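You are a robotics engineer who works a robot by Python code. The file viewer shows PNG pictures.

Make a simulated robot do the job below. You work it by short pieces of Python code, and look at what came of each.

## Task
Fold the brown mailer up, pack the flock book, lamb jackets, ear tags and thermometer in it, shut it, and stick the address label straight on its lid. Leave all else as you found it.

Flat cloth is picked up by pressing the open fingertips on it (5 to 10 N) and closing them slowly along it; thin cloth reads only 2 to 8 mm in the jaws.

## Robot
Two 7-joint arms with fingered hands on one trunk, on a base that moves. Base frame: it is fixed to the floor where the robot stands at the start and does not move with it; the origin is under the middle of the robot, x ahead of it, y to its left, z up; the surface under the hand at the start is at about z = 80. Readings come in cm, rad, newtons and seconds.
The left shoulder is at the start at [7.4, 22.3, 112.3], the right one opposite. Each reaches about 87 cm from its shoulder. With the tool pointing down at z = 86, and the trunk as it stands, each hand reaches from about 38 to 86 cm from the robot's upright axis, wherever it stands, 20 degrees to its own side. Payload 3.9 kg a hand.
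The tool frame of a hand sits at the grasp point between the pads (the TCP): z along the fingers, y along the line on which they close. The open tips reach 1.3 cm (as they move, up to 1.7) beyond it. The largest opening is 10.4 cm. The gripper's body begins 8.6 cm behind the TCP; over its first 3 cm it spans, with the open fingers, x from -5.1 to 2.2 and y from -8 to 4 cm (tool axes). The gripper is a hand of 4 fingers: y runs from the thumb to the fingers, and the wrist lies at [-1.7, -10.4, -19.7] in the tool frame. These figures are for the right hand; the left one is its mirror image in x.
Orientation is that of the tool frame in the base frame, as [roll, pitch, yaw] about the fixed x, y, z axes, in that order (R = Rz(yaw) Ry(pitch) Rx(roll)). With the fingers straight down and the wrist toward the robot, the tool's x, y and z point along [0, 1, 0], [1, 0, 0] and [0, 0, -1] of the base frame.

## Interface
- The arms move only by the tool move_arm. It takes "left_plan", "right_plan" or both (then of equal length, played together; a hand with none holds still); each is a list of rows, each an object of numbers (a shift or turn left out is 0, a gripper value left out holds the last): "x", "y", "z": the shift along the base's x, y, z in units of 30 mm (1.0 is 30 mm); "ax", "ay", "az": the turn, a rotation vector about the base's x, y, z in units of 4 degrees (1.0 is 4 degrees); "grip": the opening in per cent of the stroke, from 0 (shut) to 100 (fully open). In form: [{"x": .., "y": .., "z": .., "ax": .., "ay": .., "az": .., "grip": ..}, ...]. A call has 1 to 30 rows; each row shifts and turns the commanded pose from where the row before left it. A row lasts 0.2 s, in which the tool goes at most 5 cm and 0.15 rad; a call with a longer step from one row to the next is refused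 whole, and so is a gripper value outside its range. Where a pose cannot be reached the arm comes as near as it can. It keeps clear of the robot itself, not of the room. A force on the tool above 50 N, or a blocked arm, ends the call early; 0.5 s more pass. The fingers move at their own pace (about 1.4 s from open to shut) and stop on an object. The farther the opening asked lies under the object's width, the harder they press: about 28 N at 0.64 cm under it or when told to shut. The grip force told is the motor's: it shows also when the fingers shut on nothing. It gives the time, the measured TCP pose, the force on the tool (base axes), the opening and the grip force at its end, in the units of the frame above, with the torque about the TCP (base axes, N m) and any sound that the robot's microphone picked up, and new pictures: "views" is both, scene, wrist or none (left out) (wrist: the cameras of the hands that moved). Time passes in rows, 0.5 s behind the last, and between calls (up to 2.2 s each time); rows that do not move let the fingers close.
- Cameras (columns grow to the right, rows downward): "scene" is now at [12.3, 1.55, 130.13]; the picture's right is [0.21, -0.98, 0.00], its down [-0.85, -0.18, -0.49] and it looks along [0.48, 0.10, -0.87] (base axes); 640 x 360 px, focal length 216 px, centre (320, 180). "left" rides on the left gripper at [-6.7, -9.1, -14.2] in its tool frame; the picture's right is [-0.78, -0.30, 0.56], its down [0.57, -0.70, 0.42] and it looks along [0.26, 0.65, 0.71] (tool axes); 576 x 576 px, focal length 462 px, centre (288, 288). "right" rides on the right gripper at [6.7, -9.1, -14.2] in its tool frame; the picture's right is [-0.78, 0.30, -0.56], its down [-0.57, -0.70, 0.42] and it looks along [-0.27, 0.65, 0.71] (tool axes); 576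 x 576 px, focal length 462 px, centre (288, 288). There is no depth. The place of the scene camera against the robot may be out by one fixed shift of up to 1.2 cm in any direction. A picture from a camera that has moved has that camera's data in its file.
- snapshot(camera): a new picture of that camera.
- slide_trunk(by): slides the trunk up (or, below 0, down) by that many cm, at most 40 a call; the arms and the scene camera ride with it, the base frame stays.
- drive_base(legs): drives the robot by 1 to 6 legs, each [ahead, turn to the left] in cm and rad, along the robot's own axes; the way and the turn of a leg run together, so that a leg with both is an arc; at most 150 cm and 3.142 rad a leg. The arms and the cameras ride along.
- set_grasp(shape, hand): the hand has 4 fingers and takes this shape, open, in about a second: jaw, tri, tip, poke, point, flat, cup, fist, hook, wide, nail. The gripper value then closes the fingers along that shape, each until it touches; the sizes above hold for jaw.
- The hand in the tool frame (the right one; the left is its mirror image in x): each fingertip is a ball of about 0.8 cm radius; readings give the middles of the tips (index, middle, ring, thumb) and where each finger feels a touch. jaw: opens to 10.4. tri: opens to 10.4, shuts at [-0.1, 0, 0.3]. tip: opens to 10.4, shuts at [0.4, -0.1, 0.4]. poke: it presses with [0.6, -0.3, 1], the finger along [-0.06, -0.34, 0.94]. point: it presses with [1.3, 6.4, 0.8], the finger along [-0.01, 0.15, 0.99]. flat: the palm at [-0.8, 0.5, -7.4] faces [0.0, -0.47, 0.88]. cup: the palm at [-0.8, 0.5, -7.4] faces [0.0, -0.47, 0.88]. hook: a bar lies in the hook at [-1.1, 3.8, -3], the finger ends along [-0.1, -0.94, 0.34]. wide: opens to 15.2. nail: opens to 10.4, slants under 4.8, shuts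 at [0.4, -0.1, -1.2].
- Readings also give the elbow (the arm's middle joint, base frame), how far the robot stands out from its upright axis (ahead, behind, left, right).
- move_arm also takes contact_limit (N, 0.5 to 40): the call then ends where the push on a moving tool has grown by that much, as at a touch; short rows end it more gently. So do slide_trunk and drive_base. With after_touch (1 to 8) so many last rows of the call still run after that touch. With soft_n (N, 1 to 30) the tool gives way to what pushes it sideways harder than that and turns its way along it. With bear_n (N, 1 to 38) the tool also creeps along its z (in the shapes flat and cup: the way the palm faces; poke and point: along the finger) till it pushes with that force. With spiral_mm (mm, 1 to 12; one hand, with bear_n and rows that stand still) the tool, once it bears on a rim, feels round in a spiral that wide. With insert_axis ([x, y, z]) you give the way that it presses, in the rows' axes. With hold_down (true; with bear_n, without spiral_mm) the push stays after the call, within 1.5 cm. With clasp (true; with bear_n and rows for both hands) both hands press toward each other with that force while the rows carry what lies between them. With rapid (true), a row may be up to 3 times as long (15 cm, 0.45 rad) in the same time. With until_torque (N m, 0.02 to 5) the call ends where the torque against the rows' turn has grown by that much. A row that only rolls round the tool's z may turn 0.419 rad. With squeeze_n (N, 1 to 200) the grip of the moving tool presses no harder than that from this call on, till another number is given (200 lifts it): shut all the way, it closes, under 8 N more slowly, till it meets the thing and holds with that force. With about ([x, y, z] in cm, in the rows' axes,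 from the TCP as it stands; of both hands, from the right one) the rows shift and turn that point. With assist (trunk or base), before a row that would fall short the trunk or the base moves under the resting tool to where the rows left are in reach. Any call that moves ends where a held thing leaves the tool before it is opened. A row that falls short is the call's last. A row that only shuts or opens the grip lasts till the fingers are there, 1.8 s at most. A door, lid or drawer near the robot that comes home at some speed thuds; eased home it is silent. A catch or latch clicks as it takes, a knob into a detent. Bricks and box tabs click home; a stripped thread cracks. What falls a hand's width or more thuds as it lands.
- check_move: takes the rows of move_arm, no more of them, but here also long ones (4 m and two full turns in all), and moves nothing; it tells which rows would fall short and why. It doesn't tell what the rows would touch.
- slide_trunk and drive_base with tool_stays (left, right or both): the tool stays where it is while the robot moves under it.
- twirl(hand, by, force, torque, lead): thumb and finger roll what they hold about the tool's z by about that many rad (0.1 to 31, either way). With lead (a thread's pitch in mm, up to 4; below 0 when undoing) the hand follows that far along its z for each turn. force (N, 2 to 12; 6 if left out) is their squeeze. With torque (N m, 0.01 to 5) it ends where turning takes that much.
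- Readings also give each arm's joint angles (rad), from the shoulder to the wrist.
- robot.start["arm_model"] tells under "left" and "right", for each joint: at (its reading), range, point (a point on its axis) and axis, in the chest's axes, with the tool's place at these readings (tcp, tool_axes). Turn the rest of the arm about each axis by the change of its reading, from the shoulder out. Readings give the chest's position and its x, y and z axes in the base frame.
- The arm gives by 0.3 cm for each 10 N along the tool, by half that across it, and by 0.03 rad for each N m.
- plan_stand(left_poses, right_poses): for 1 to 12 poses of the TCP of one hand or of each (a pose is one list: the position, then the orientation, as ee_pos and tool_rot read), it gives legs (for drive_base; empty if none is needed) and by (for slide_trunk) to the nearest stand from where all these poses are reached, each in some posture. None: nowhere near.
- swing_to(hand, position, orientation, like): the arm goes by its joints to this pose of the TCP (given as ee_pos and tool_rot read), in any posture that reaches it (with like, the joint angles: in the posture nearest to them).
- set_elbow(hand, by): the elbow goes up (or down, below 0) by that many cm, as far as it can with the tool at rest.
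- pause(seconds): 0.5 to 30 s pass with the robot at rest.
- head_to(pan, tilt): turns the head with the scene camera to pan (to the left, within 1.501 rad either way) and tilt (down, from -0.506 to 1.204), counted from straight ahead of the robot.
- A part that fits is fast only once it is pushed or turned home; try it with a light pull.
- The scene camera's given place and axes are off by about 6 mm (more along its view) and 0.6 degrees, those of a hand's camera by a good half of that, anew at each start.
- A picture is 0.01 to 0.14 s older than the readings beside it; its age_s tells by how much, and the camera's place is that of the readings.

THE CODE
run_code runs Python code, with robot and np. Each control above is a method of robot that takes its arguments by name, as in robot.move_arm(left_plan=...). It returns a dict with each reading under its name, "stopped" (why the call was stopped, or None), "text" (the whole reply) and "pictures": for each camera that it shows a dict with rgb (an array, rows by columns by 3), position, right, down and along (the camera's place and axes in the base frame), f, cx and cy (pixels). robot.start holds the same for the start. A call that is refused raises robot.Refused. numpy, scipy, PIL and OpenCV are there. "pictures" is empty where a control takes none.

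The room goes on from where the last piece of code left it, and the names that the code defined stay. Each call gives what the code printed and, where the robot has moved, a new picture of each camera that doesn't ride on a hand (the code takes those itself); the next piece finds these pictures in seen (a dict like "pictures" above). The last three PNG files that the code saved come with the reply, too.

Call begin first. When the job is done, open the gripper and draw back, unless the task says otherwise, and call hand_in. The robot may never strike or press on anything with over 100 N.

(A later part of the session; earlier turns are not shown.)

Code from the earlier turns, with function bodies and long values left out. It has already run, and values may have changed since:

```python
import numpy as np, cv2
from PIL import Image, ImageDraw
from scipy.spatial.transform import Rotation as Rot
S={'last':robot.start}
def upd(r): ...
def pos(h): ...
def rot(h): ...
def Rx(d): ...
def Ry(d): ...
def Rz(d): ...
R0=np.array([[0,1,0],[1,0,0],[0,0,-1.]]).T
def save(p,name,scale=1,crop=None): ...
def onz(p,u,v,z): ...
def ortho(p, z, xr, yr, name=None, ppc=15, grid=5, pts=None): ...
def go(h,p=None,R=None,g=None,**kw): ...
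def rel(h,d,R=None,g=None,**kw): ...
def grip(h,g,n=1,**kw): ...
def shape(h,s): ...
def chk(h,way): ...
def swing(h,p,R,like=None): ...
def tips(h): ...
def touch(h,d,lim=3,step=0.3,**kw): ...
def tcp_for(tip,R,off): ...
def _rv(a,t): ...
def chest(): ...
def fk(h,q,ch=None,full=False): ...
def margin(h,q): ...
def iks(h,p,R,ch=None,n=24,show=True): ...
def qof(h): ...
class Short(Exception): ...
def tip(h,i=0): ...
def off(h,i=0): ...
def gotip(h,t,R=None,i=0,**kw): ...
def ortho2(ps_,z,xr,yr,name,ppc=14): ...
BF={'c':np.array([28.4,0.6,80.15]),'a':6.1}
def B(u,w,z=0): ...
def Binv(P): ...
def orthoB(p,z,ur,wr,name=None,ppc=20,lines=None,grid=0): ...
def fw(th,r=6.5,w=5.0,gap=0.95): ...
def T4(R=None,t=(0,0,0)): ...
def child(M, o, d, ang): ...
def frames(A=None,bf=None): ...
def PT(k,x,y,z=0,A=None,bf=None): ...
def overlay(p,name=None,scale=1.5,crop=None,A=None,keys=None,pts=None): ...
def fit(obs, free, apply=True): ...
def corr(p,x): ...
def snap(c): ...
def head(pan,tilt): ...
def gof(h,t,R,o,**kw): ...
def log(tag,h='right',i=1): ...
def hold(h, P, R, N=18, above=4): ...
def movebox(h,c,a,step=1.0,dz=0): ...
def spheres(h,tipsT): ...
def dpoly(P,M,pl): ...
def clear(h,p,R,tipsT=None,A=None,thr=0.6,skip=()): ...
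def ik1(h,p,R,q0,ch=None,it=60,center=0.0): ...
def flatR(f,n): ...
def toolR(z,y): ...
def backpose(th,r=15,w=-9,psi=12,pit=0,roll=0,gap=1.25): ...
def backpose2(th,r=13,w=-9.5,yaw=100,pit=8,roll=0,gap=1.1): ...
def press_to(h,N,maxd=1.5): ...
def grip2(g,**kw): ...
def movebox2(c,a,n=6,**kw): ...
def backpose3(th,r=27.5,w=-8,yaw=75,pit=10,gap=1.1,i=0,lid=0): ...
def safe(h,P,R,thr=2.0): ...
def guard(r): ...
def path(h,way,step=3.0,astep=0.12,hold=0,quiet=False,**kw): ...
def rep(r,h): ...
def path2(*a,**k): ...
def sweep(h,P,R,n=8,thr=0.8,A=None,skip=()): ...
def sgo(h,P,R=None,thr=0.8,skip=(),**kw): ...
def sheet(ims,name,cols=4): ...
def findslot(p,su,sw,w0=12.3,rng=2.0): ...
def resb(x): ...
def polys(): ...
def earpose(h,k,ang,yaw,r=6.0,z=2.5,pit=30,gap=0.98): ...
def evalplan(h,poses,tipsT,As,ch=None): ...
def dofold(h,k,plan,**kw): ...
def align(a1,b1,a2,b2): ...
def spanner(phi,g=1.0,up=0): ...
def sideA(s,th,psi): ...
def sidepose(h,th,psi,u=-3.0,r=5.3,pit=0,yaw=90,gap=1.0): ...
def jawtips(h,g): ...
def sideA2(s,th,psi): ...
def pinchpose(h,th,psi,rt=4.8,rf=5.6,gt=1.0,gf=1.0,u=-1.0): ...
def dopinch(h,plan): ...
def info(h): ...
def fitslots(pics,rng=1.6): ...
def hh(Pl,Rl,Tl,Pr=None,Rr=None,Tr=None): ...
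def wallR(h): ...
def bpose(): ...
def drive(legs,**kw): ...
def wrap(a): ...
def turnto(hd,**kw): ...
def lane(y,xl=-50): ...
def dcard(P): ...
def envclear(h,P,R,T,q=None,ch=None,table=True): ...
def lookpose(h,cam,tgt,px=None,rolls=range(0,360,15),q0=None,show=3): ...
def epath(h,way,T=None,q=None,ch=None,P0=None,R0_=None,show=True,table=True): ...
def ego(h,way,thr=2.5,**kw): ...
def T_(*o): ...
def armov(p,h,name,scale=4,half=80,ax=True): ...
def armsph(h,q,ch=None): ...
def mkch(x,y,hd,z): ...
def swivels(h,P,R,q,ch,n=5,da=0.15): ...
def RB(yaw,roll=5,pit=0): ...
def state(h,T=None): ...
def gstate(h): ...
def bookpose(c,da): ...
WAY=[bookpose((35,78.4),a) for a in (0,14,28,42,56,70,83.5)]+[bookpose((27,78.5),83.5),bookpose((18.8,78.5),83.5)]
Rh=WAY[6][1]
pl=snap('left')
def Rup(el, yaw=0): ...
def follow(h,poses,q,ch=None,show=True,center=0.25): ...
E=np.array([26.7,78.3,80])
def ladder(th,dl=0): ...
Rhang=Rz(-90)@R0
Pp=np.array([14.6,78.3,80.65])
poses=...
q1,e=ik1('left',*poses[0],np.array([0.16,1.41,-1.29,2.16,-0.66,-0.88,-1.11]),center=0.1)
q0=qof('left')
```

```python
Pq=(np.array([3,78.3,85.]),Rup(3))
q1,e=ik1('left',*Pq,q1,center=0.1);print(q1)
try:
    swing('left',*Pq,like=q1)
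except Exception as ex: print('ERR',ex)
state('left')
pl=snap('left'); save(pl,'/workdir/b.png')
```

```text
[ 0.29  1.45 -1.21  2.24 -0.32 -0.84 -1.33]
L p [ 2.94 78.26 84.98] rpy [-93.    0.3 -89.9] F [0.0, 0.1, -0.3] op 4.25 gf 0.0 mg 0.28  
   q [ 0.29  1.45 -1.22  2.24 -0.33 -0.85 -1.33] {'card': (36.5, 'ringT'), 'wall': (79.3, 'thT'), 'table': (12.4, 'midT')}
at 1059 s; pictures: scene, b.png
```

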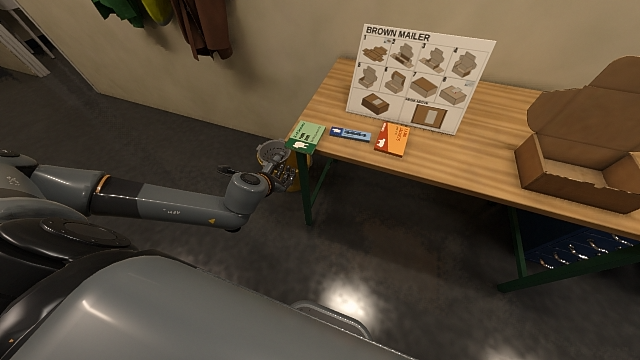

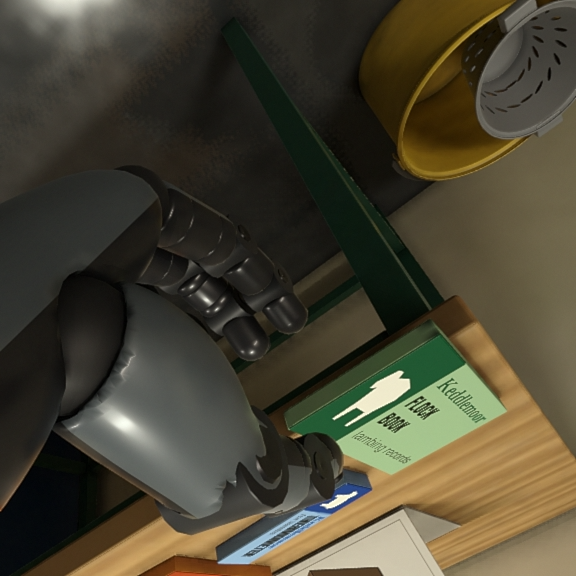

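```python
print(onz(pl,441,337,81.35),onz(pl,290,430,81.35),onz(pl,431,319,80),onz(pl,508,403,81.35),'table corner',onz(pl,473,321,80))
go('left',np.array([8.5,78.3,80.7]),Rup(0),step=1.5,hold=1)
go('left',np.array([14.6,78.3,80.7]),Rup(0),step=0.6,contact_limit=2.5,hold=1); print(tips('left'))
pl=snap('left'); save(pl,'/workdir/a.png')
```

```text
[13.1  83.02 81.35] [12.92 72.56 81.35] [13.2  83.09 80.  ] [26.38 83.42 81.35] table corner [15.9  84.87 80.  ]
L p [ 8.5  78.35 80.68] rpy [-89.9  -0.1 -89.9] F [0.6, -0.1, -0.4] op 4.25 gf 0.1 mg 0.57  
L p [14.53 78.27 80.66] rpy [-90.   -0.2 -90.4] F [0.3, -0.6, 0.2] op 4.25 gf 0.1 mg 0.73  
[[14.85 79.22 77.76]
 [14.93 77.18 77.78]
 [14.58 75.02 77.82]
 [14.7  78.27 83.59]]
at 1063 s; pictures: scene, a.png
```

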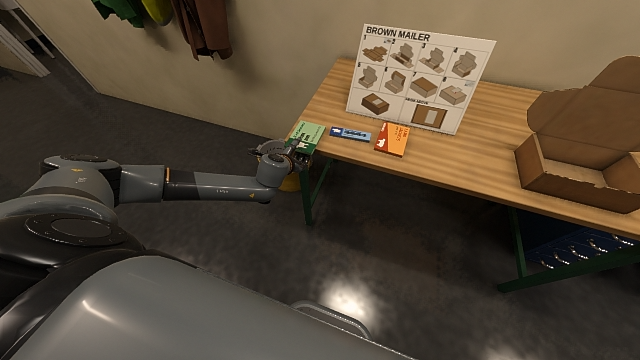

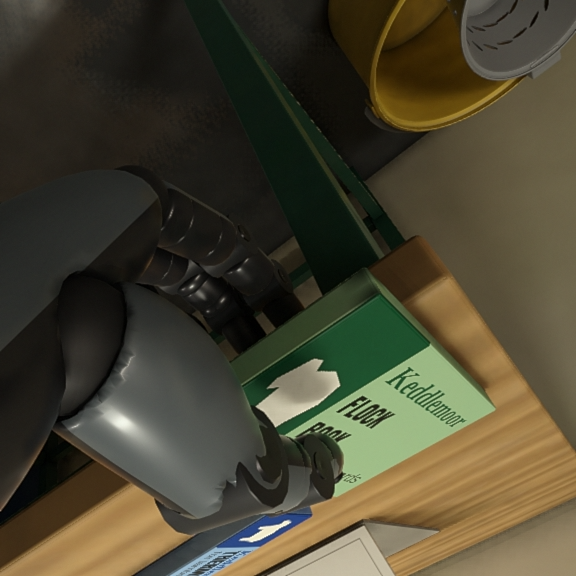

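```python
print(onz(pl,381,293,81.35),onz(pl,367,268,80),onz(pl,496,408,81.35),'table corner',onz(pl,449,272,80))
grip('left',22,squeeze_n=25)
grip('left',0,n=3,squeeze_n=25); gstate('left'); print(tips('left'))
pl=snap('left'); save(pl,'/workdir/a.png')
```

```text
[12.62 83.16 81.35] [12.97 83.12 80.  ] [27.22 83.04 81.35] table corner [15.87 85.1  80.  ]
L p [14.5  78.29 80.67] rpy [-90.   -0.1 -90.4] F [-0.14, 0.09, 0.12] op 2.38 gf 0.0 mg 0.73  
L p [14.48 78.3  80.7 ] rpy [-90.   -0.1 -90.2] F [-0.31, -0.05, -0.08] op 0.68 gf 24.5 mg 0.73 imrT 
  t 1066.1 F [-0.31, -0.05, -0.08] op 0.68 gf 24.5 None 
      tips [[1.1, 0.4], [1.08, 0.36], [1.11, 0.04], [-1.31, 0.34]] touch [[0.63, 0.35], [0.6, 0.4], [0.49, 0.11], [-0.65, 0.23]]
[[14.88 79.12 79.6 ]
 [14.84 77.16 79.62]
 [14.51 75.29 79.6 ]
 [14.82 78.32 82.01]]
at 1066 s; pictures: scene, a.png
```

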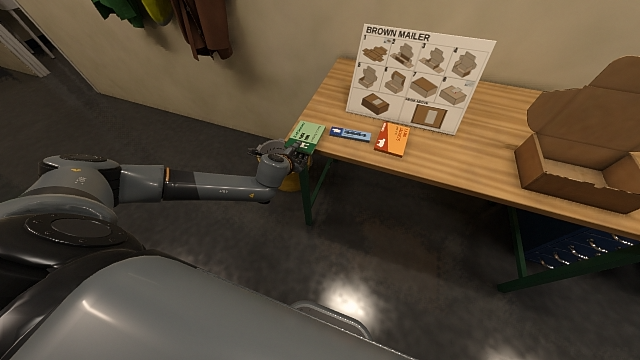

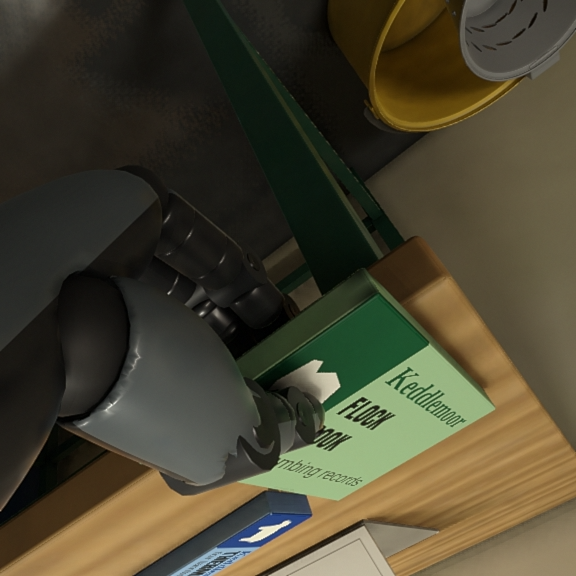

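```python
Pp=pos('left');E=np.array([27.1,78.3,80])
path('left',[ladder(8),ladder(16),ladder(25)],step=1.0,astep=0.06,hold=2); gstate('left')
pa=snap('left')
path('left',[(np.array([16.5,78.3,88.2]),Rup(38)),(np.array([17,78.3,90.0]),Rup(50))],step=1.0,astep=0.06,hold=2); gstate('left'); state('left')
pb=snap('left')
Image.fromarray(np.hstack([pa['rgb'],pb['rgb']]).astype(np.uint8)).save('/workdir/b.png')
```

```text
L p [16.02 78.4  85.85] rpy [-115.1    0.2  -90.1] F [-0.01, 0.33, -0.99] op 0.63 gf 24.8 mg 0.55 imrT 
  t 1068.4 F [-0.01, 0.33, -0.99] op 0.63 gf 24.8 None 
      tips [[1.1, 0.4], [1.08, 0.36], [1.11, 0.04], [-1.22, 0.18]] touch [[0.57, 0.4], [0.62, 0.45], [0.53, 0.11], [-0.69, 0.2]]
L p [16.96 78.21 89.99] rpy [-140.2   -0.3  -89.9] F [-0.32, 0.23, -1.16] op 0.63 gf 25.3 mg 0.63 imrT 
  t 1070.5 F [-0.32, 0.23, -1.16] op 0.63 gf 25.3 None 
      tips [[1.1, 0.4], [1.08, 0.36], [0.99, 0.16], [-1.22, 0.18]] touch [[0.56, 0.38], [0.55, 0.46], [0.48, 0.06], [-0.69, 0.19]]
   q [ 1.18  1.14 -1.27  1.67  1.5  -1.35 -2.37] {'card': (25.0, 'thT'), 'wall': (64.6, 'thT'), 'table': (8.1, 'idxT')}
at 1071 s; pictures: scene, b.png
```

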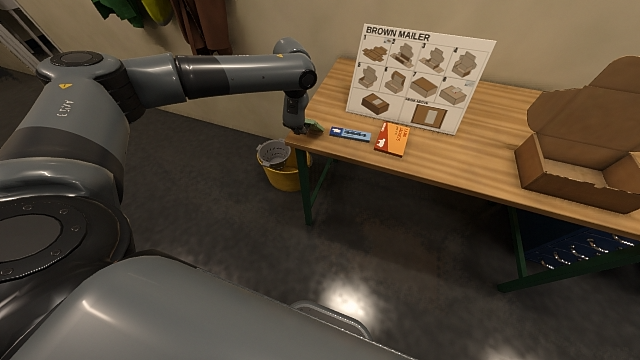

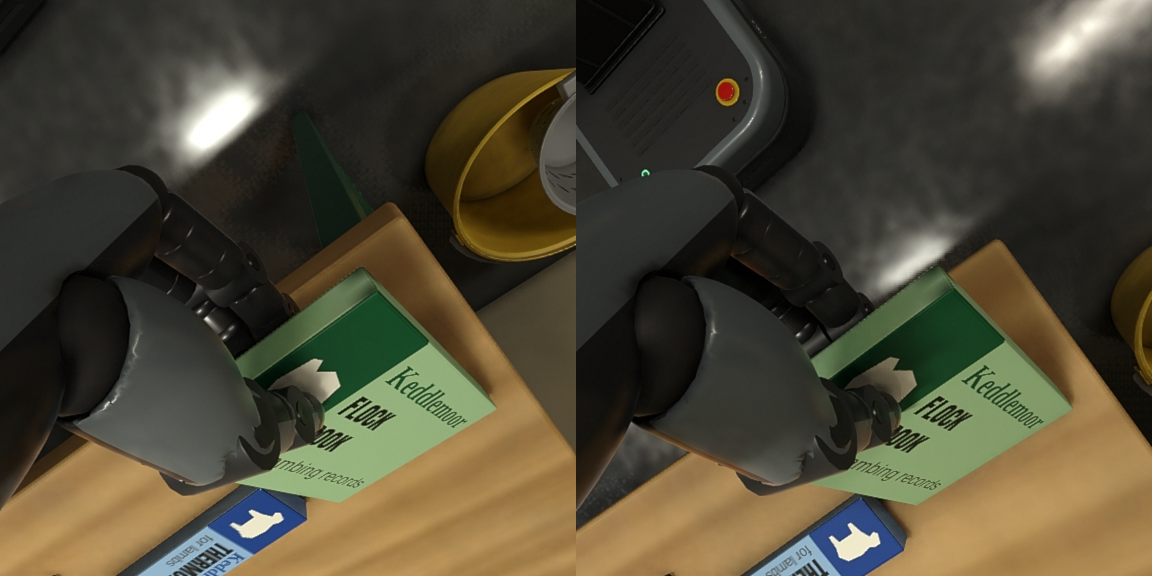

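```python
ego('left',[(np.array([18,77.5,95.]),Rup(68,25)),(np.array([22,77,95.]),Rhang)],step=1.5,astep=0.08,hold=2); gstate('left'); state('left')
pa=snap('left')
r=upd(robot.pause(seconds=20)); gstate('left')
pb=snap('left')
Image.fromarray(np.hstack([pa['rgb'],pb['rgb']]).astype(np.uint8)).save('/workdir/b.png')
```

```text
path {'card': (20.1, 'ringD'), 'wall': (54.1, 'wrist'), 'table': (9.8, 'idxT')} mg 0.31 err 0.000
L p [22.18 77.07 95.14] rpy [-180.     0.3    0.3] F [-0.02, -0.01, -1.37] op 0.63 gf 25.1 mg 0.46 imrT 
  t 1075.8 F [-0.02, -0.01, -1.37] op 0.63 gf 25.1 None 
      tips [[1.1, 0.4], [1.08, 0.36], [1.0, 0.03], [-1.22, 0.18]] touch [[0.79, 0.37], [0.5, 0.3], [0.44, -0.13], [-0.68, 0.3]]
   q [ 1.34  0.72 -1.01  0.59  2.   -1.54 -1.46] {'card': (20.1, 'ringD'), 'wall': (54.4, 'wrist'), 'table': (13.9, 'idxT')}
  t 1095.8 F [0.06, 0.02, -1.36] op 0.65 gf 25.2 None 
      tips [[1.1, 0.4], [1.08, 0.36], [0.97, 0.13], [-1.22, 0.18]] touch [[0.55, 0.42], [0.51, 0.26], [0.35, 0.21], [-0.7, 0.33]]
at 1096 s; pictures: scene, b.png
```

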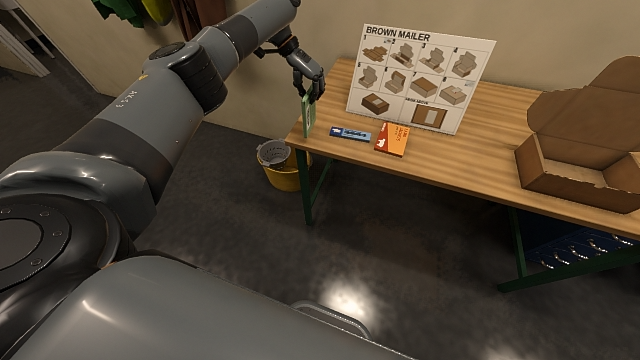

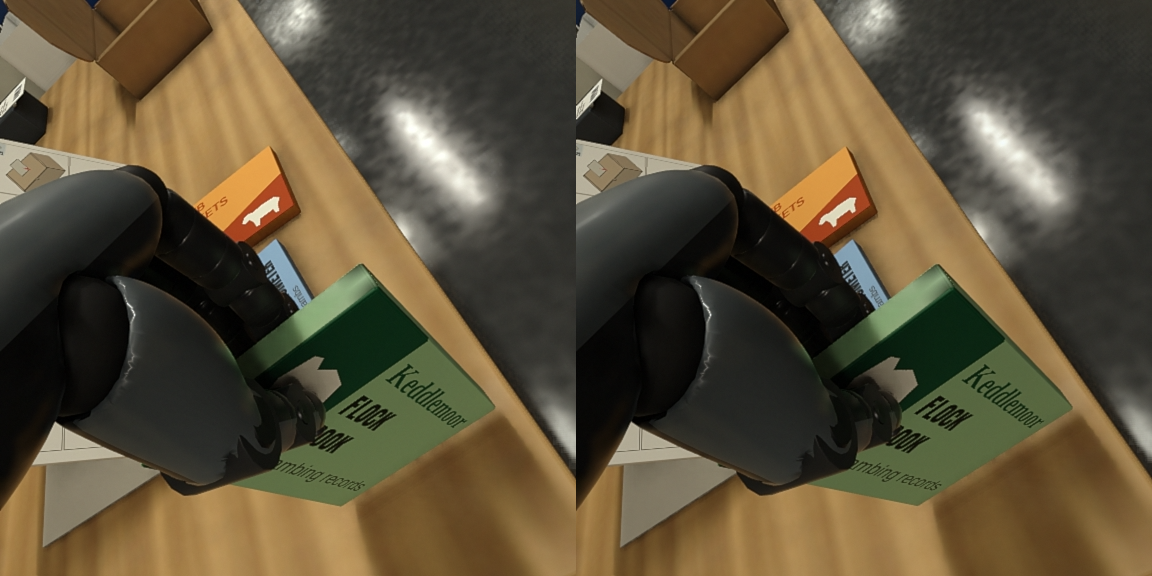

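```python
ego('left',[(np.array([16,76,103.]),Rhang),(np.array([7,72,104.]),Rhang)],step=2); state('left')
lane(-12,xl=-50); gstate('left')
drive([[-36-bpose()[0],0]]); gstate('left'); print(pos('left'))
ps=head(0.05,0.8); overlay(ps,'/workdir/a.png',3,crop=(160,50,460,260))
pl=snap('left'); overlay(pl,'/workdir/b.png',1.3)
```

```text
path {'card': (23.0, 'ringD'), 'wall': (56.5, 'wrist'), 'table': (16.5, 'idxT')} mg 0.51 err 0.000
L p [  6.95  71.92 103.88] rpy [-179.6   -0.1   -0.1] F [-0.2, -0.4, -1.1] op 0.59 gf 25.2 mg 0.64 imrT 
   q [ 1.21  1.4  -1.    1.8   2.22 -1.27 -0.96] {'card': (36.5, 'ringT'), 'wall': (69.7, 'wrist'), 'table': (23.7, 'ringT')}
base [-50.1   49.98   0.02] None ['left_touch: [[-0.78, 0.61, 0.39], [1.15, 0.45, 0.4], [3.0, 0.5, 0.07], [0.05, -0.7, 0.27]]']
base [-48.19 -12.53   0.06] None ['left_touch: [[-0.78, 0.56, 0.4], [1.02, 0.51, 0.33], [2.97, 0.47, 0.06], [0.04, -0.74, 0.29]]']
  t 1111.1 F [-0.6, 0.3, -1.4] op 0.59 gf 25.0 None 
      tips [[1.1, 0.4], [1.08, 0.36], [1.1, 0.11], [-1.22, 0.3]] touch [[0.56, 0.4], [0.51, 0.33], [0.47, 0.06], [-0.74, 0.29]]
base [-35.83 -12.05   0.05] None ['left_touch: [[-0.8, 0.57, 0.43], [1.11, 0.47, 0.3], [3.01, 0.47, 0.09], [-0.04, -0.72, 0.3]]']
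  t 1112.9 F [-0.3, -0.4, -1.4] op 0.6 gf 24.8 None 
      tips [[1.1, 0.4], [1.08, 0.36], [1.1, 0.11], [-1.22, 0.3]] touch [[0.57, 0.43], [0.47, 0.3], [0.47, 0.09], [-0.72, 0.3]]
[ 16.24  11.88 103.97]
at 1114 s; pictures: scene, a.png, b.png
```

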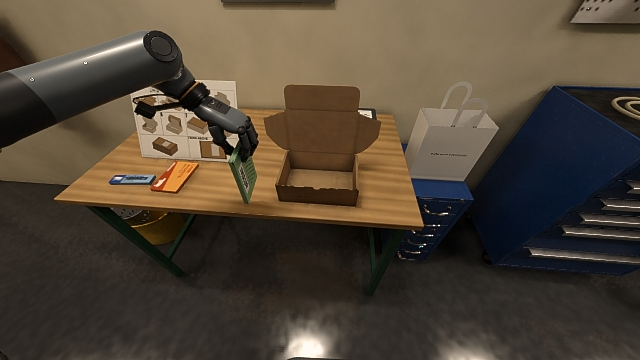

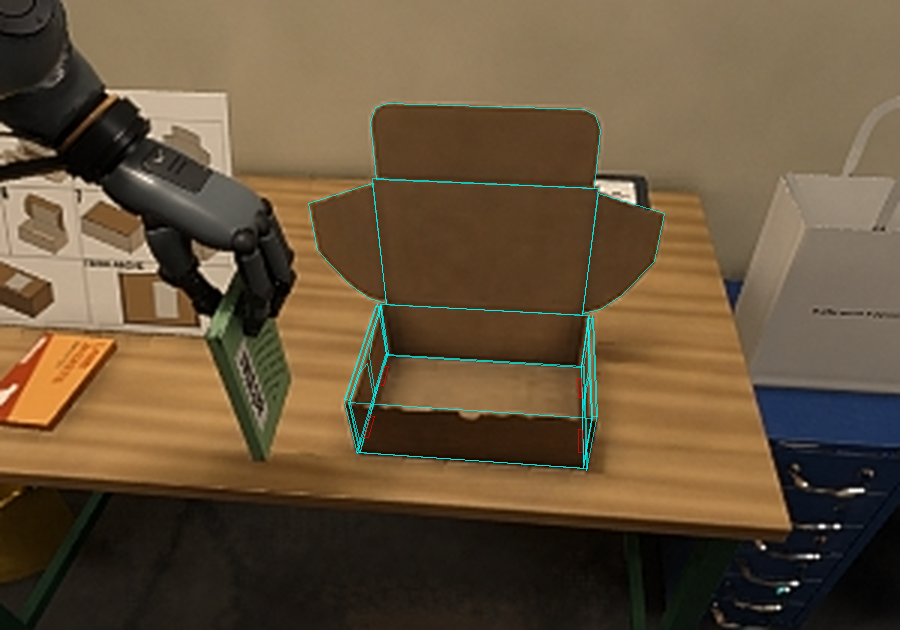

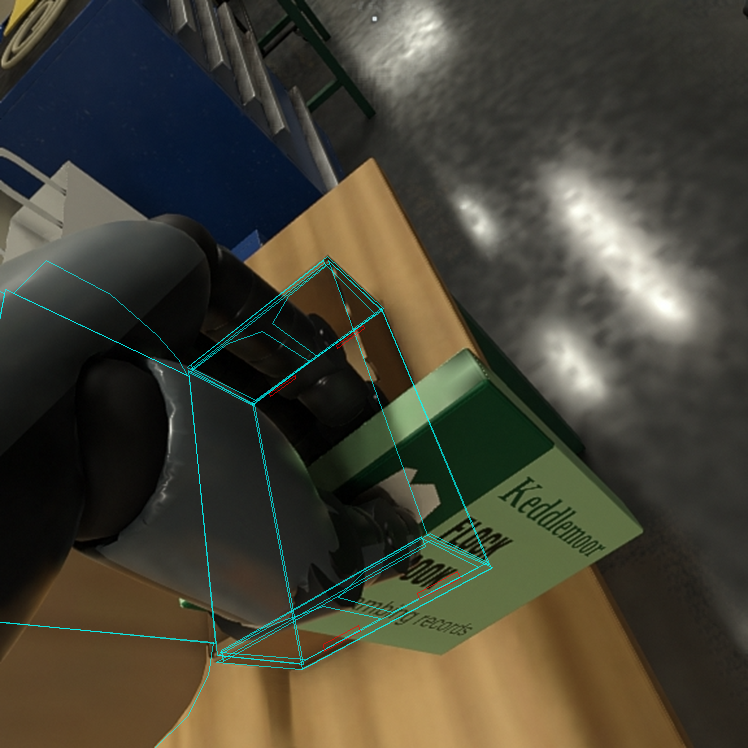

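```python
def Rlay(phi): return Rz(BF['a'])@Rx(phi)@Rz(-90)@R0
def layplan(u,w0,z0,L,th,xc,tail):
    # L item length, th thickness, xc centre offset in tool x, tail: part behind the TCP
    Et=np.array([xc,th/2,L-tail]);Ew=B(u,w0,z0);out=[]
    for phi in (0,12,24,36,48,58):
        R=Rlay(phi);out.append((Ew-R@Et,R,None))
    rel_=[]
    s0=L-tail-0.35
    def bytip(w,z,phi,g):
        R=Rlay(phi);T=jawtips('left',g)[1].copy();T[0]=xc
        return (B(u,w,z)-R@T,R,g)
    def under(s,t,phi,g):
        t=np.radians(t);return bytip(w0-s*np.cos(t)-0.8*np.sin(t),z0+s*np.sin(t)-0.8*np.cos(t),phi,g)
    rel_=[under(s0,31,56,30),under(s0+0.1,22,48,36),under(s0+0.5,12,38,42),bytip(w0-L+0.15,z0+1.2,30,42),bytip(w0-L-1.1,z0+1.1,23,42),bytip(w0-L-1.2,z0+5,15,42),bytip(w0-L-0.2,z0+12,5,42)]
    return out,rel_
A1,A2=layplan(0.6,9.5,0.15,14.55,1.3,0.4,1.9)
pre=(A1[0][0]+[0,0,11],A1[0][1],None)
for base in [None,mkch(-26,-12,3,118),mkch(-26,-12,3,128),mkch(-26,-25,3,122)]:
    print('base',None if base is None else base[0]);q=qof('left');Pa,Ra=pos('left')+(0 if base is None else base[0]-chest()[0]),rot('left')
    for P,R,g in [pre]+A1+A2:
        mm,me,q=follow('left',[(Pa,Ra),(P,R)],q,base,show=False,center=0.1);Pa,Ra=P,R
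        ar=min((dpoly(c,frames()[k],polys()[k])-r,n,k) for n,c,r in armsph('left',q,base) for k in ('lid','t','ll','lr','f'))
        print('  ',np.round(Binv(P),1),q,'%.2f %.3f'%(mm,me),'arm %.1f'%ar[0],clear('left',P,R,jawtips('left',g or 5),thr=0.8) if base is None else '')
```

```text
base None
   [ 0.2 10.2 23.8] [ 1.41  0.77 -1.    1.03  2.02 -1.46 -1.08] 0.55 0.000 arm 15.6 
   [ 0.2 10.2 12.8] [ 1.25  0.7  -1.01  1.    1.94 -1.34 -1.18] 0.54 0.000 arm 8.3 
   [ 0.2  7.5 12.7] [ 1.33  0.63 -1.13  1.04  1.79 -1.34 -1.01] 0.67 0.000 arm 7.9 
   [ 0.2  4.9 12. ] [ 1.41  0.49 -1.25  0.98  1.67 -1.38 -0.9 ] 0.63 0.000 arm 8.1 
   [ 0.2  2.6 10.8] [ 1.48  0.29 -1.36  0.78  1.59 -1.43 -0.85] 0.57 0.000 arm 7.9 
   [0.2 0.5 9.1] [ 1.54 -0.11 -1.51  0.25  1.57 -1.48 -0.97] 0.21 0.035 arm 8.1 
   [ 0.2 -0.9  7.4] [ 1.52 -0.18 -1.66  0.25  1.56 -1.51 -0.89] 0.21 0.105 arm 10.9 
   [ 0.2 -0.4  8. ] [ 1.52 -0.17 -1.64  0.25  1.57 -1.51 -0.91] 0.21 0.106 arm 10.3 
   [ 0.2 -0.8  6.3] [ 1.5  -0.13 -1.55  0.25  1.58 -1.44 -0.95] 0.21 0.088 arm 9.0 
   [ 0.2 -1.1  4.2] [ 1.46 -0.09 -1.42  0.25  1.59 -1.35 -1.02] 0.21 0.064 arm 7.7 
   [ 0.2 -2.5  3.2] [ 1.44 -0.07 -1.31  0.24  1.6  -1.3  -1.08] 0.20 0.037 arm 7.1 midT/base:0.3 idxT/base:0.4 midT/table:0.7 ringT/base:0.7 idxT/table:0.7
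   [ 0.2 -3.5  2.8] [ 1.4   0.01 -1.21  0.37  1.59 -1.26 -1.07] 0.21 0.024 arm 6.6 midT/base:0.3 idxT/base:0.3 midT/table:0.6 idxT/table:0.6 ringT/base:0.6
   [ 0.2 -3.4  6.3] [ 1.35  0.26 -1.16  0.75  1.66 -1.25 -0.97] 0.33 0.007 arm 7.1 
   [ 0.2 -2.3 12.8] [ 1.33  0.45 -1.03  0.96  1.75 -1.29 -0.96] 0.66 0.000 arm 8.0 
base [-26. -12. 118.]
   [ 0.2 10.2 23.8] [ 1.28  1.15 -1.    1.68  2.1  -1.28 -0.85] 0.65 0.000 arm 16.1 
   [ 0.2 10.2 12.8] [ 1.1   1.08 -1.05  1.68  1.97 -1.14 -0.94] 0.72 0.000 arm 9.5 
   [ 0.2  7.5 12.7] [ 1.22  0.98 -1.16  1.71  1.78 -1.2  -0.72] 0.81 0.000 arm 9.0 
   [ 0.2  4.9 12. ] [ 1.33  0.84 -1.28  1.67  1.64 -1.29 -0.56] 0.71 0.000 arm 9.4 
   [ 0.2  2.6 10.8] [ 1.43  0.67 -1.4   1.57  1.56 -1.39 -0.44] 0.61 0.000 arm 9.4 
   [0.2 0.5 9.1] [ 1.5   0.46 -1.52  1.4   1.52 -1.49 -0.38] 0.52 0.000 arm 9.3 
   [ 0.2 -0.9  7.4] [ 1.53  0.26 -1.63  1.2   1.52 -1.56 -0.38] 0.45 0.000 arm 9.4 
   [ 0.2 -0.4  8. ] [ 1.55  0.31 -1.64  1.26  1.55 -1.53 -0.37] 0.46 0.000 arm 9.4 
   [ 0.2 -0.8  6.3] [ 1.52  0.39 -1.61  1.33  1.55 -1.41 -0.38] 0.49 0.000 arm 9.2 
   [ 0.2 -1.1  4.2] [ 1.45  0.48 -1.57  1.4   1.55 -1.27 -0.41] 0.60 0.000 arm 9.1 
   [ 0.2 -2.5  3.2] [ 1.39  0.52 -1.51  1.43  1.56 -1.17 -0.45] 0.74 0.000 arm 9.0 
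   [ 0.2 -3.5  2.8] [ 1.33  0.56 -1.46  1.46  1.57 -1.1  -0.49] 0.83 0.000 arm 8.9 
   [ 0.2 -3.4  6.3] [ 1.3   0.67 -1.35  1.55  1.64 -1.07 -0.55] 0.90 0.000 arm 8.9 
   [ 0.2 -2.3 12.8] [ 1.27  0.81 -1.19  1.66  1.78 -1.08 -0.63] 0.86 0.000 arm 9.2 
base [-26. -12. 128.]
   [ 0.2 10.2 23.8] [ 1.13  1.09 -1.06  1.68  2.   -1.15 -0.93] 0.65 0.000 arm 15.9 
   [ 0.2 10.2 12.8] [ 0.97  0.96 -1.1   1.56  1.88 -1.04 -1.05] 0.83 0.000 arm 9.0 
   [ 0.2  7.5 12.7] [ 1.09  0.88 -1.23  1.61  1.66 -1.07 -0.79] 0.91 0.000 arm 8.8 
   [ 0.2  4.9 12. ] [ 1.19  0.74 -1.35  1.56  1.5  -1.16 -0.6 ] 0.84 0.000 arm 9.2 
   [ 0.2  2.6 10.8] [ 1.27  0.56 -1.46  1.44  1.41 -1.28 -0.47] 0.73 0.000 arm 9.3 
   [0.2 0.5 9.1] [ 1.32  0.33 -1.56  1.22  1.37 -1.38 -0.42] 0.62 0.000 arm 9.3 
   [ 0.2 -0.9  7.4] [ 1.33  0.09 -1.65  0.93  1.36 -1.46 -0.45] 0.49 0.000 arm 9.3 
   [ 0.2 -0.4  8. ] [ 1.34  0.15 -1.64  1.02  1.36 -1.45 -0.44] 0.49 0.000 arm 9.3 
   [ 0.2 -0.8  6.3] [ 1.3   0.24 -1.6   1.1   1.36 -1.34 -0.44] 0.56 0.000 arm 9.0 
   [ 0.2 -1.1  4.2] [ 1.23  0.33 -1.54  1.18  1.37 -1.2  -0.49] 0.64 0.000 arm 8.9 
   [ 0.2 -2.5  3.2] [ 1.18  0.36 -1.48  1.2   1.38 -1.11 -0.54] 0.73 0.000 arm 8.7 
   [ 0.2 -3.5  2.8] [ 1.13  0.39 -1.42  1.23  1.41 -1.04 -0.6 ] 0.76 0.000 arm 8.5 
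   [ 0.2 -3.4  6.3] [ 1.1   0.52 -1.32  1.37  1.47 -1.02 -0.64] 0.79 0.000 arm 8.6 
   [ 0.2 -2.3 12.8] [ 1.07  0.69 -1.17  1.55  1.61 -1.03 -0.71] 0.92 0.000 arm 8.9 
base [-26. -25. 122.]
   [ 0.2 10.2 23.8] [ 1.14  1.29 -0.98  1.54  2.19 -1.38 -1.17] 0.63 0.000 arm 15.4 
   [ 0.2 10.2 12.8] [ 0.97  1.18 -1.    1.48  2.08 -1.25 -1.28] 0.63 0.000 arm 7.8 
   [ 0.2  7.5 12.7] [ 1.06  1.15 -1.1   1.62  1.85 -1.23 -1.03] 0.75 0.000 arm 7.8 
   [ 0.2  4.9 12. ] [ 1.15  1.06 -1.22  1.68  1.64 -1.27 -0.81] 0.74 0.000 arm 8.4 
   [ 0.2  2.6 10.8] [ 1.24  0.93 -1.35  1.67  1.48 -1.35 -0.64] 0.66 0.000 arm 8.7 
   [0.2 0.5 9.1] [ 1.3   0.76 -1.48  1.58  1.37 -1.44 -0.51] 0.57 0.000 arm 9.0 
   [ 0.2 -0.9  7.4] [ 1.35  0.6  -1.6   1.46  1.32 -1.51 -0.44] 0.50 0.000 arm 9.3 
   [ 0.2 -0.4  8. ] [ 1.36  0.64 -1.6   1.5   1.36 -1.48 -0.45] 0.51 0.000 arm 9.2 
   [ 0.2 -0.8  6.3] [ 1.33  0.7  -1.57  1.52  1.39 -1.36 -0.49] 0.53 0.000 arm 8.9 
   [ 0.2 -1.1  4.2] [ 1.25  0.76 -1.52  1.54  1.43 -1.23 -0.57] 0.65 0.000 arm 8.6 
   [ 0.2 -2.5  3.2] [ 1.2   0.79 -1.46  1.54  1.48 -1.14 -0.63] 0.78 0.000 arm 8.4 
   [ 0.2 -3.5  2.8] [ 1.15  0.81 -1.39  1.55  1.54 -1.08 -0.7 ] 0.86 0.000 arm 8.1 
   [ 0.2 -3.4  6.3] [ 1.12  0.91 -1.28  1.61  1.66 -1.08 -0.79] 0.91 0.000 arm 7.9 
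   [ 0.2 -2.3 12.8] [ 1.09  1.04 -1.11  1.66  1.87 -1.12 -0.91] 0.85 0.000 arm 8.2
at 1114 s; pictures: none, as the robot has not moved
```

```python
drive([[-26-bpose()[0],0]]); gstate('left')
sgo('left',pre[0],pre[1],step=1.5,hold=1)
pl=snap('left'); overlay(pl,'/workdir/b.png',1.3)
go('left',A1[0][0]+[0,0,1.5],A1[0][1],step=1.5,contact_limit=3)
go('left',A1[0][0]+[0,0,-0.8],A1[0][1],step=0.15,contact_limit=1.5,hold=2); print(Binv(pos('left')),Binv(A1[0][0])); gstate('left')
ps=snap('scene'); overlay(ps,'/workdir/a.png',3,crop=(160,50,460,260))
```

```text
base [-26.77 -11.35   0.06] None ['left_touch: [[-0.77, 0.61, 0.41], [1.15, 0.48, 0.34], [2.99, 0.54, 0.19], [0.0, -0.65, 0.33]]']
  t 1115.9 F [-0.2, -0.5, -1.6] op 0.6 gf 25.0 None 
      tips [[1.1, 0.4], [1.08, 0.36], [1.1, 0.11], [-1.22, 0.3]] touch [[0.61, 0.41], [0.48, 0.34], [0.54, 0.19], [-0.65, 0.33]]
L p [ 30.31   4.17 103.94] rpy [179.9  -0.1  -0.2] F [-0.6, -0.4, -2.0] op 0.6 gf 25.5 mg 0.74 imrT 
L p [30.02  4.11 94.48] rpy [179.9  -0.2  -0.2] F [0.4, 0.0, -1.6] op 0.59 gf 24.7 mg 0.84 imrT 
L p [30.26  4.19 92.95] rpy [179.9  -0.2  -0.2] F [0.3, 0.8, -1.5] op 0.59 gf 25.5 mg 0.86 imrT contact stop in row 12 
[ 0.26 10.19 12.8 ] [ 0.2  10.15 12.8 ]
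  t 1125.1 F [0.3, 0.8, -1.5] op 0.59 gf 25.5 stopped in row 12 (left hand): the force on the tool changed by as much as was asked; the commanded pose now lies on the row's line, as far along as the tool got 
      tips [[1.1, 0.4], [1.08, 0.36], [1.05, 0.07], [-1.22, 0.3]] touch [[0.67, 0.41], [0.49, 0.44], [0.54, -0.01], [-0.68, 0.28]]
at 1125 s; pictures: scene, b.png, a.png
```

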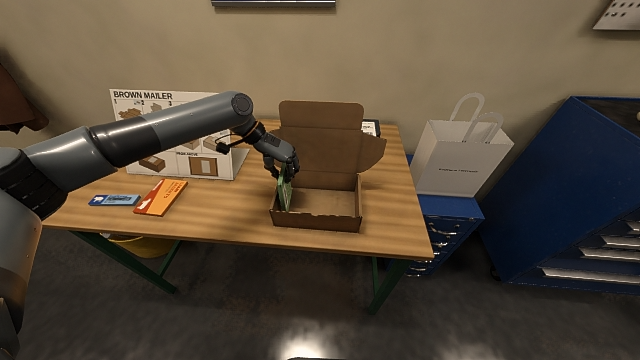

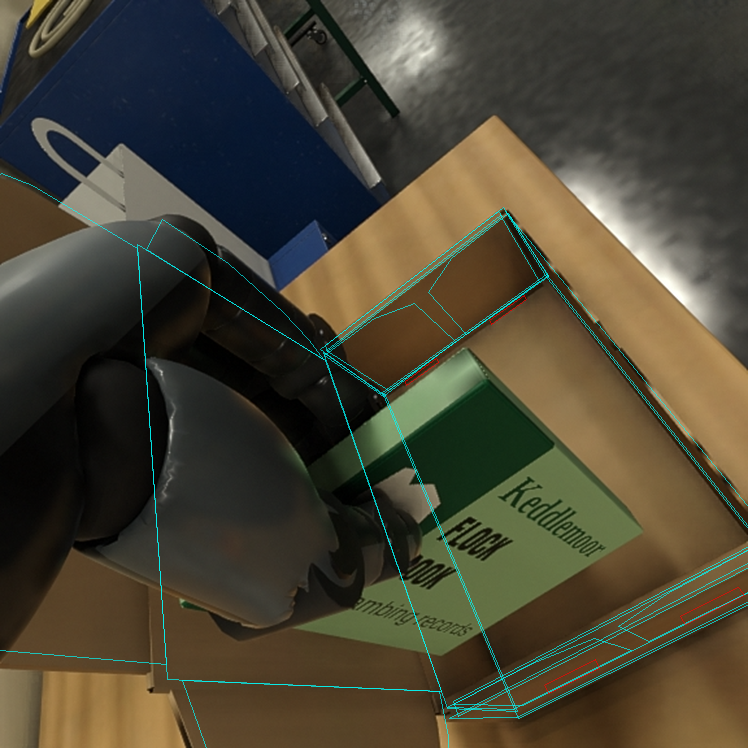

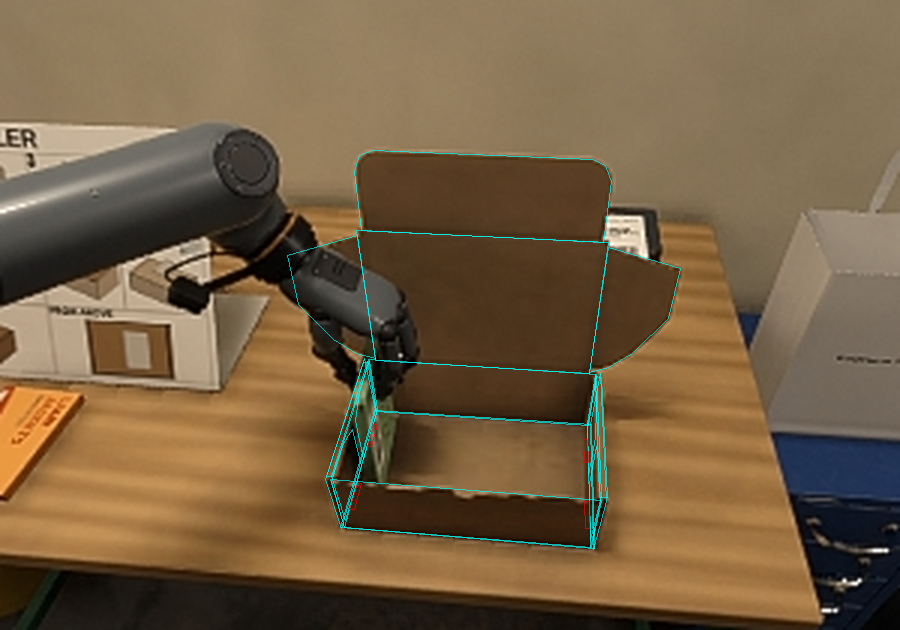

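```python
for P,R,g in A1[1:]:
    go('left',P+[0,0,0.03],R,step=1.0,astep=0.07,hold=2,quiet=True); r=S['last']; print(Binv(pos('left')),r['left_mean force'],r['left_gripper_force'],r['stopped'])
pl=snap('left'); overlay(pl,'/workdir/b.png',1.3)
```

```text
[ 0.16  7.46 12.85] [-0.06, -0.02, -1.68] 25.5 None
[ 0.27  4.97 11.85] [0.5, -0.09, -0.65] 25.1 None
[ 0.2   2.59 10.7 ] [-0.52, 0.15, -1.46] 25.2 None
[0.17 0.59 9.19] [-0.27, 0.22, -1.34] 25.1 None
[ 0.17 -0.9   7.5 ] [0.19, -0.5, -1.06] 25.1 None
at 1132 s; pictures: scene, b.png
```

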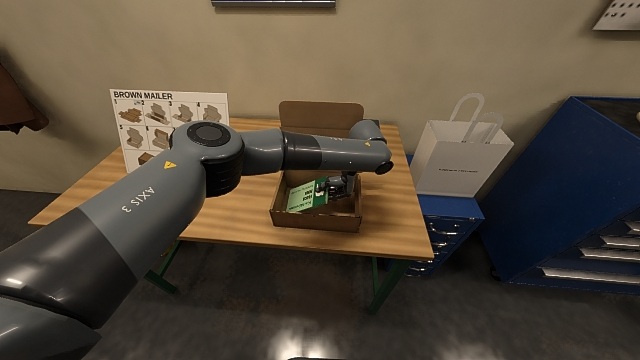

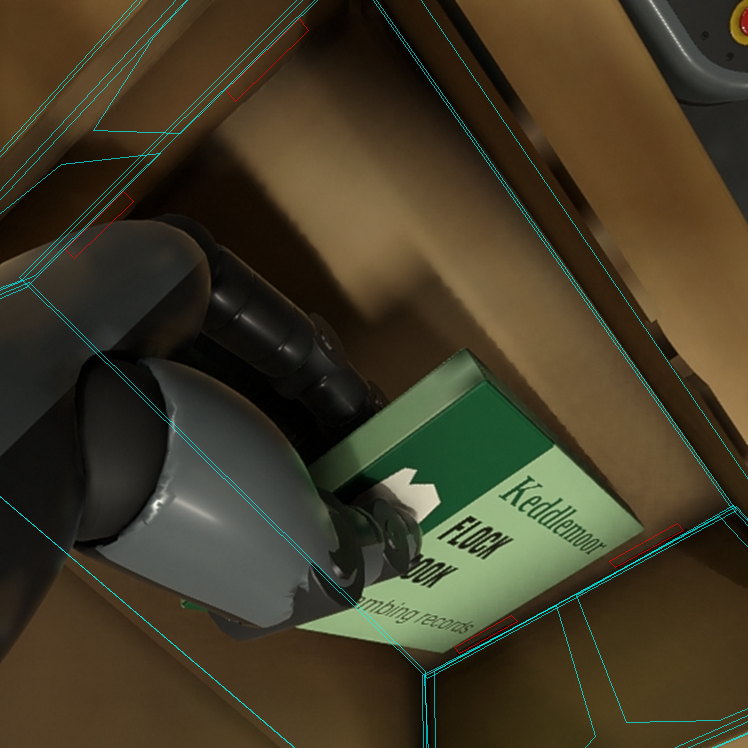

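```python
def layrelease(A2,dz=0):
    ims=[]
    for i,(P,R,g) in enumerate(A2):
        try: go('left',P+[0,0,dz],R,g=g,step=0.35 if i<5 else 1.5,astep=0.04 if i<5 else 0.08,hold=2,quiet=True,squeeze_n=200)
        except Short: print('short')
        r=S['last']; print(i,Binv(tip('left',1)),r.get('left_mean force'),r['left_opening'],[int(a is not None) for a in (r.get('left_touch') or [])],r['stopped'],[l for l in r['text'].split('\n') if 'heard' in l])
        if i in (0,2,4): ims.append(snap('left')['rgb'])
    ims.append(snap('left')['rgb'])
    Image.fromarray(np.vstack([np.hstack(ims[:2]),np.hstack(ims[2:])]).astype(np.uint8)).save('/workdir/b.png')
rel('left',[0,0,-0.15],hold=1)
layrelease(A2)
```

```text
L p [30.17 -6.82 87.34] rpy [-122.     0.    -0.3] F [-0.3, 0.0, -1.7] op 0.59 gf 25.0 mg 0.44 imrT 
0 [ 1.27 -1.6   5.71] [-0.02, -0.06, -0.46] 3.28 [1, 0, 0, 0] None []
1 [ 1.34 -2.19  4.1 ] [-0.2, -0.08, -0.61] 3.82 [0, 0, 1, 0] None []
2 [ 1.31 -3.29  2.12] [-0.03, -0.3, -0.43] 4.35 [1, 0, 0, 0] None []
3 [ 1.52 -4.86  1.25] [0.04, 0.07, -0.91] 4.25 [0, 0, 1, 0] None []
4 [ 1.32 -6.11  1.31] [0.06, -0.17, -0.05] 4.25 [] None []
5 [ 1.51 -6.27  5.08] [-0.61, -0.2, -0.12] 4.25 [] None []
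6 [ 1.25 -5.23 12.36] [-0.22, -0.49, 0.0] 4.25 [] None []
at 1143 s; pictures: scene, b.png
```

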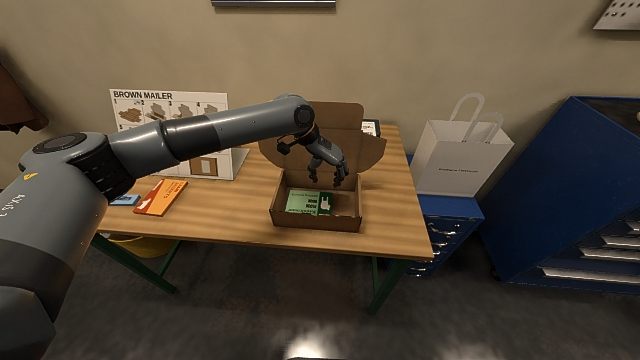

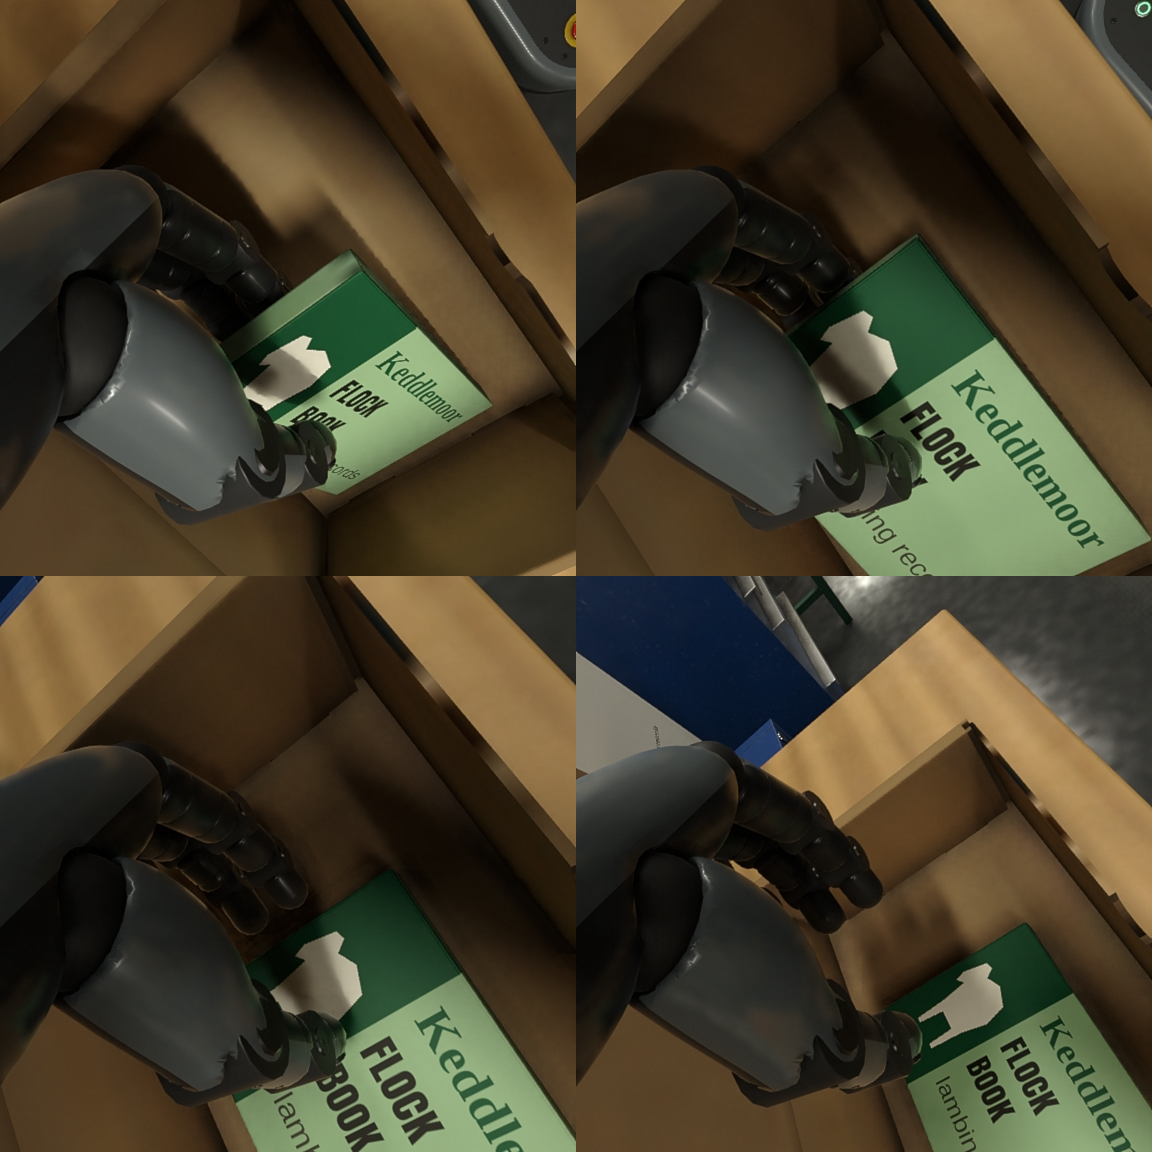

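```python
sgo('left',B(0,10,19),Rlay(0),step=2,hold=2)
pl=snap('left'); overlay(pl,'/workdir/b.png',1.3)
orthoB(pl,81.45,(-10,10),(-14,14),'/workdir/c.png',ppc=28,grid=2)
```

```text
L p [29.93  3.86 98.85] rpy [-179.9   -0.1    0.1] F [-0.33, 0.12, 0.24] op 4.25 gf 0.1 mg 0.79  
at 1145 s; pictures: scene, b.png, c.png
```

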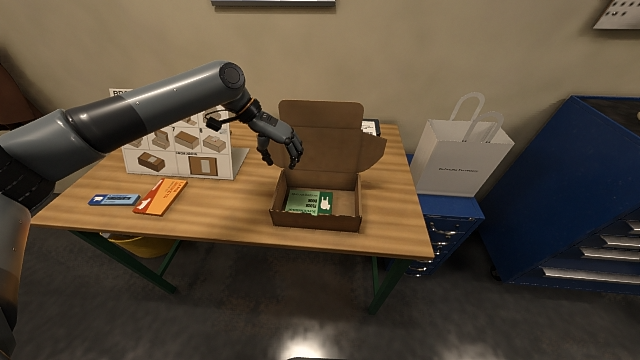

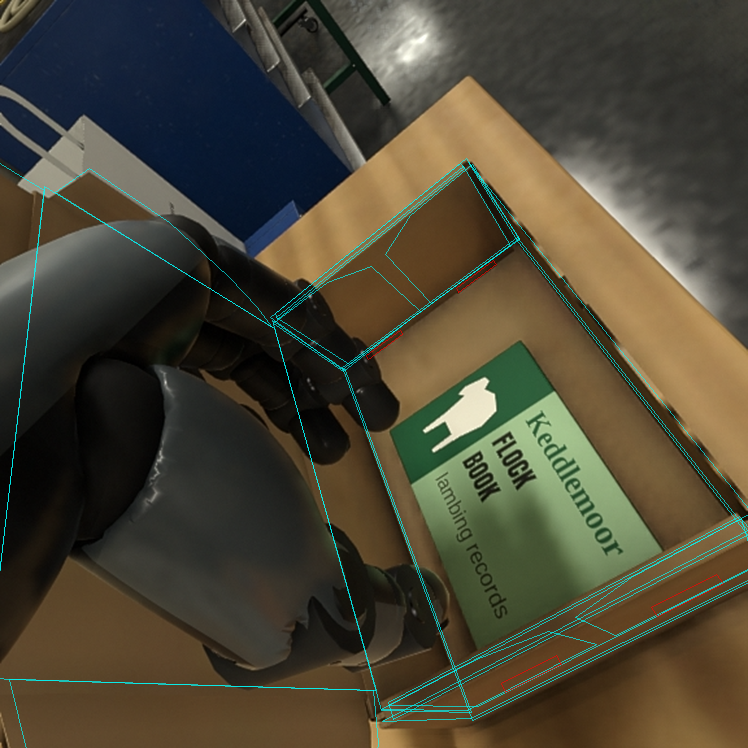

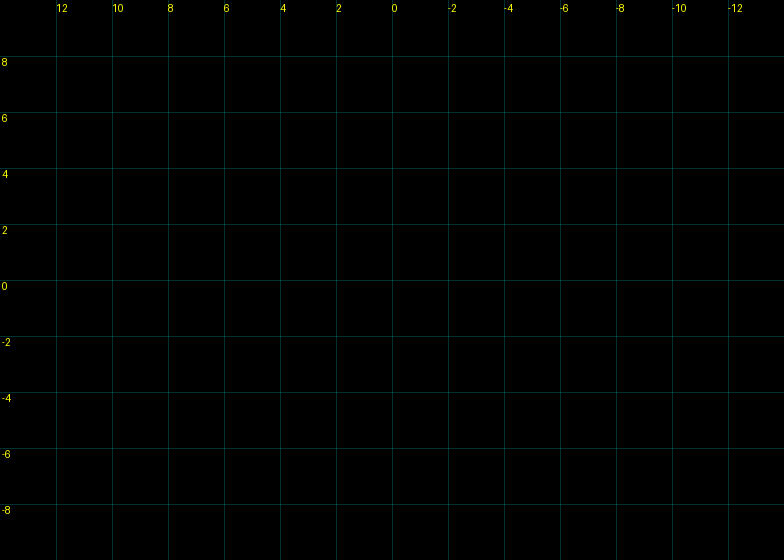

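```python
print(Binv(onz(pl,521/1.3,340/1.3,81.6)),Binv(onz(pl,392/1.3,433/1.3,81.6)))
sgo('left',np.array([24,14,104.]),Rhang,step=3)
lane(26,xl=-50)
drive([[-31-bpose()[0],0]]); print(pos('left'))
V=[]
for cam in ((14,62,112.),(30,66,112.)):
    L=lookpose('left',np.array(cam),(28,54,81),px=(440,330),show=1)
    ego('left',[(L[0],L[1])],hold=2); V.append(snap('left'))
for i,v in enumerate(V): save(v,'/workdir/v%d.png'%i,1.5)
```

```text
[-4.5  -4.26  1.45] [ 5.81 -3.98  1.45]
L p [ 24.32  13.93 104.15] rpy [-179.9   -0.2    0.1] F [0.3, 0.6, 0.2] op 4.25 gf 0.0 mg 0.63  
base [-26.7 -11.5  -0. ] None []
base [-50.26 -11.37  -0.01] None []
base [-49.63  26.24  -0.04] None []
base [-31.1   25.81  -0.04] None []
[ 22.42  45.93 104.06]
1.90 [26.32 57.98 99.29] [-170.62  -17.79   12.85] [ 0.86  1.69 -0.86  1.97  1.89 -0.92 -0.92] {'card': (17.0, 'ringT'), 'wall': (52.4, 'ringD'), 'table': (17.3, 'idxT')}
  path {'card': (17.0, 'ringT'), 'wall': (52.4, 'ringD'), 'table': (17.3, 'idxT')} mg 0.54 err 0.000
L p [26.11 57.89 99.41] rpy [-170.5  -18.    13.1] F [0.04, 0.55, 0.1] op 4.25 gf 0.1 mg 0.53  
1.74 [31.16 64.98 93.92] [-151.73   24.42   82.33] [ 1.06  1.17 -0.96  0.96  1.93 -1.44 -0.1 ] {'card': (6.8, 'ringP'), 'wall': (44.2, 'ringK'), 'table': (10.5, 'ringT')}
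  path {'card': (6.8, 'ringP'), 'wall': (44.2, 'ringK'), 'table': (10.5, 'ringT')} mg 0.59 err 0.000
L p [31.31 64.93 93.86] rpy [-151.6   24.9   82.1] F [0.29, 0.18, 0.18] op 4.25 gf 0.1 mg 0.59
at 1165 s; pictures: scene, v0.png, v1.png
```

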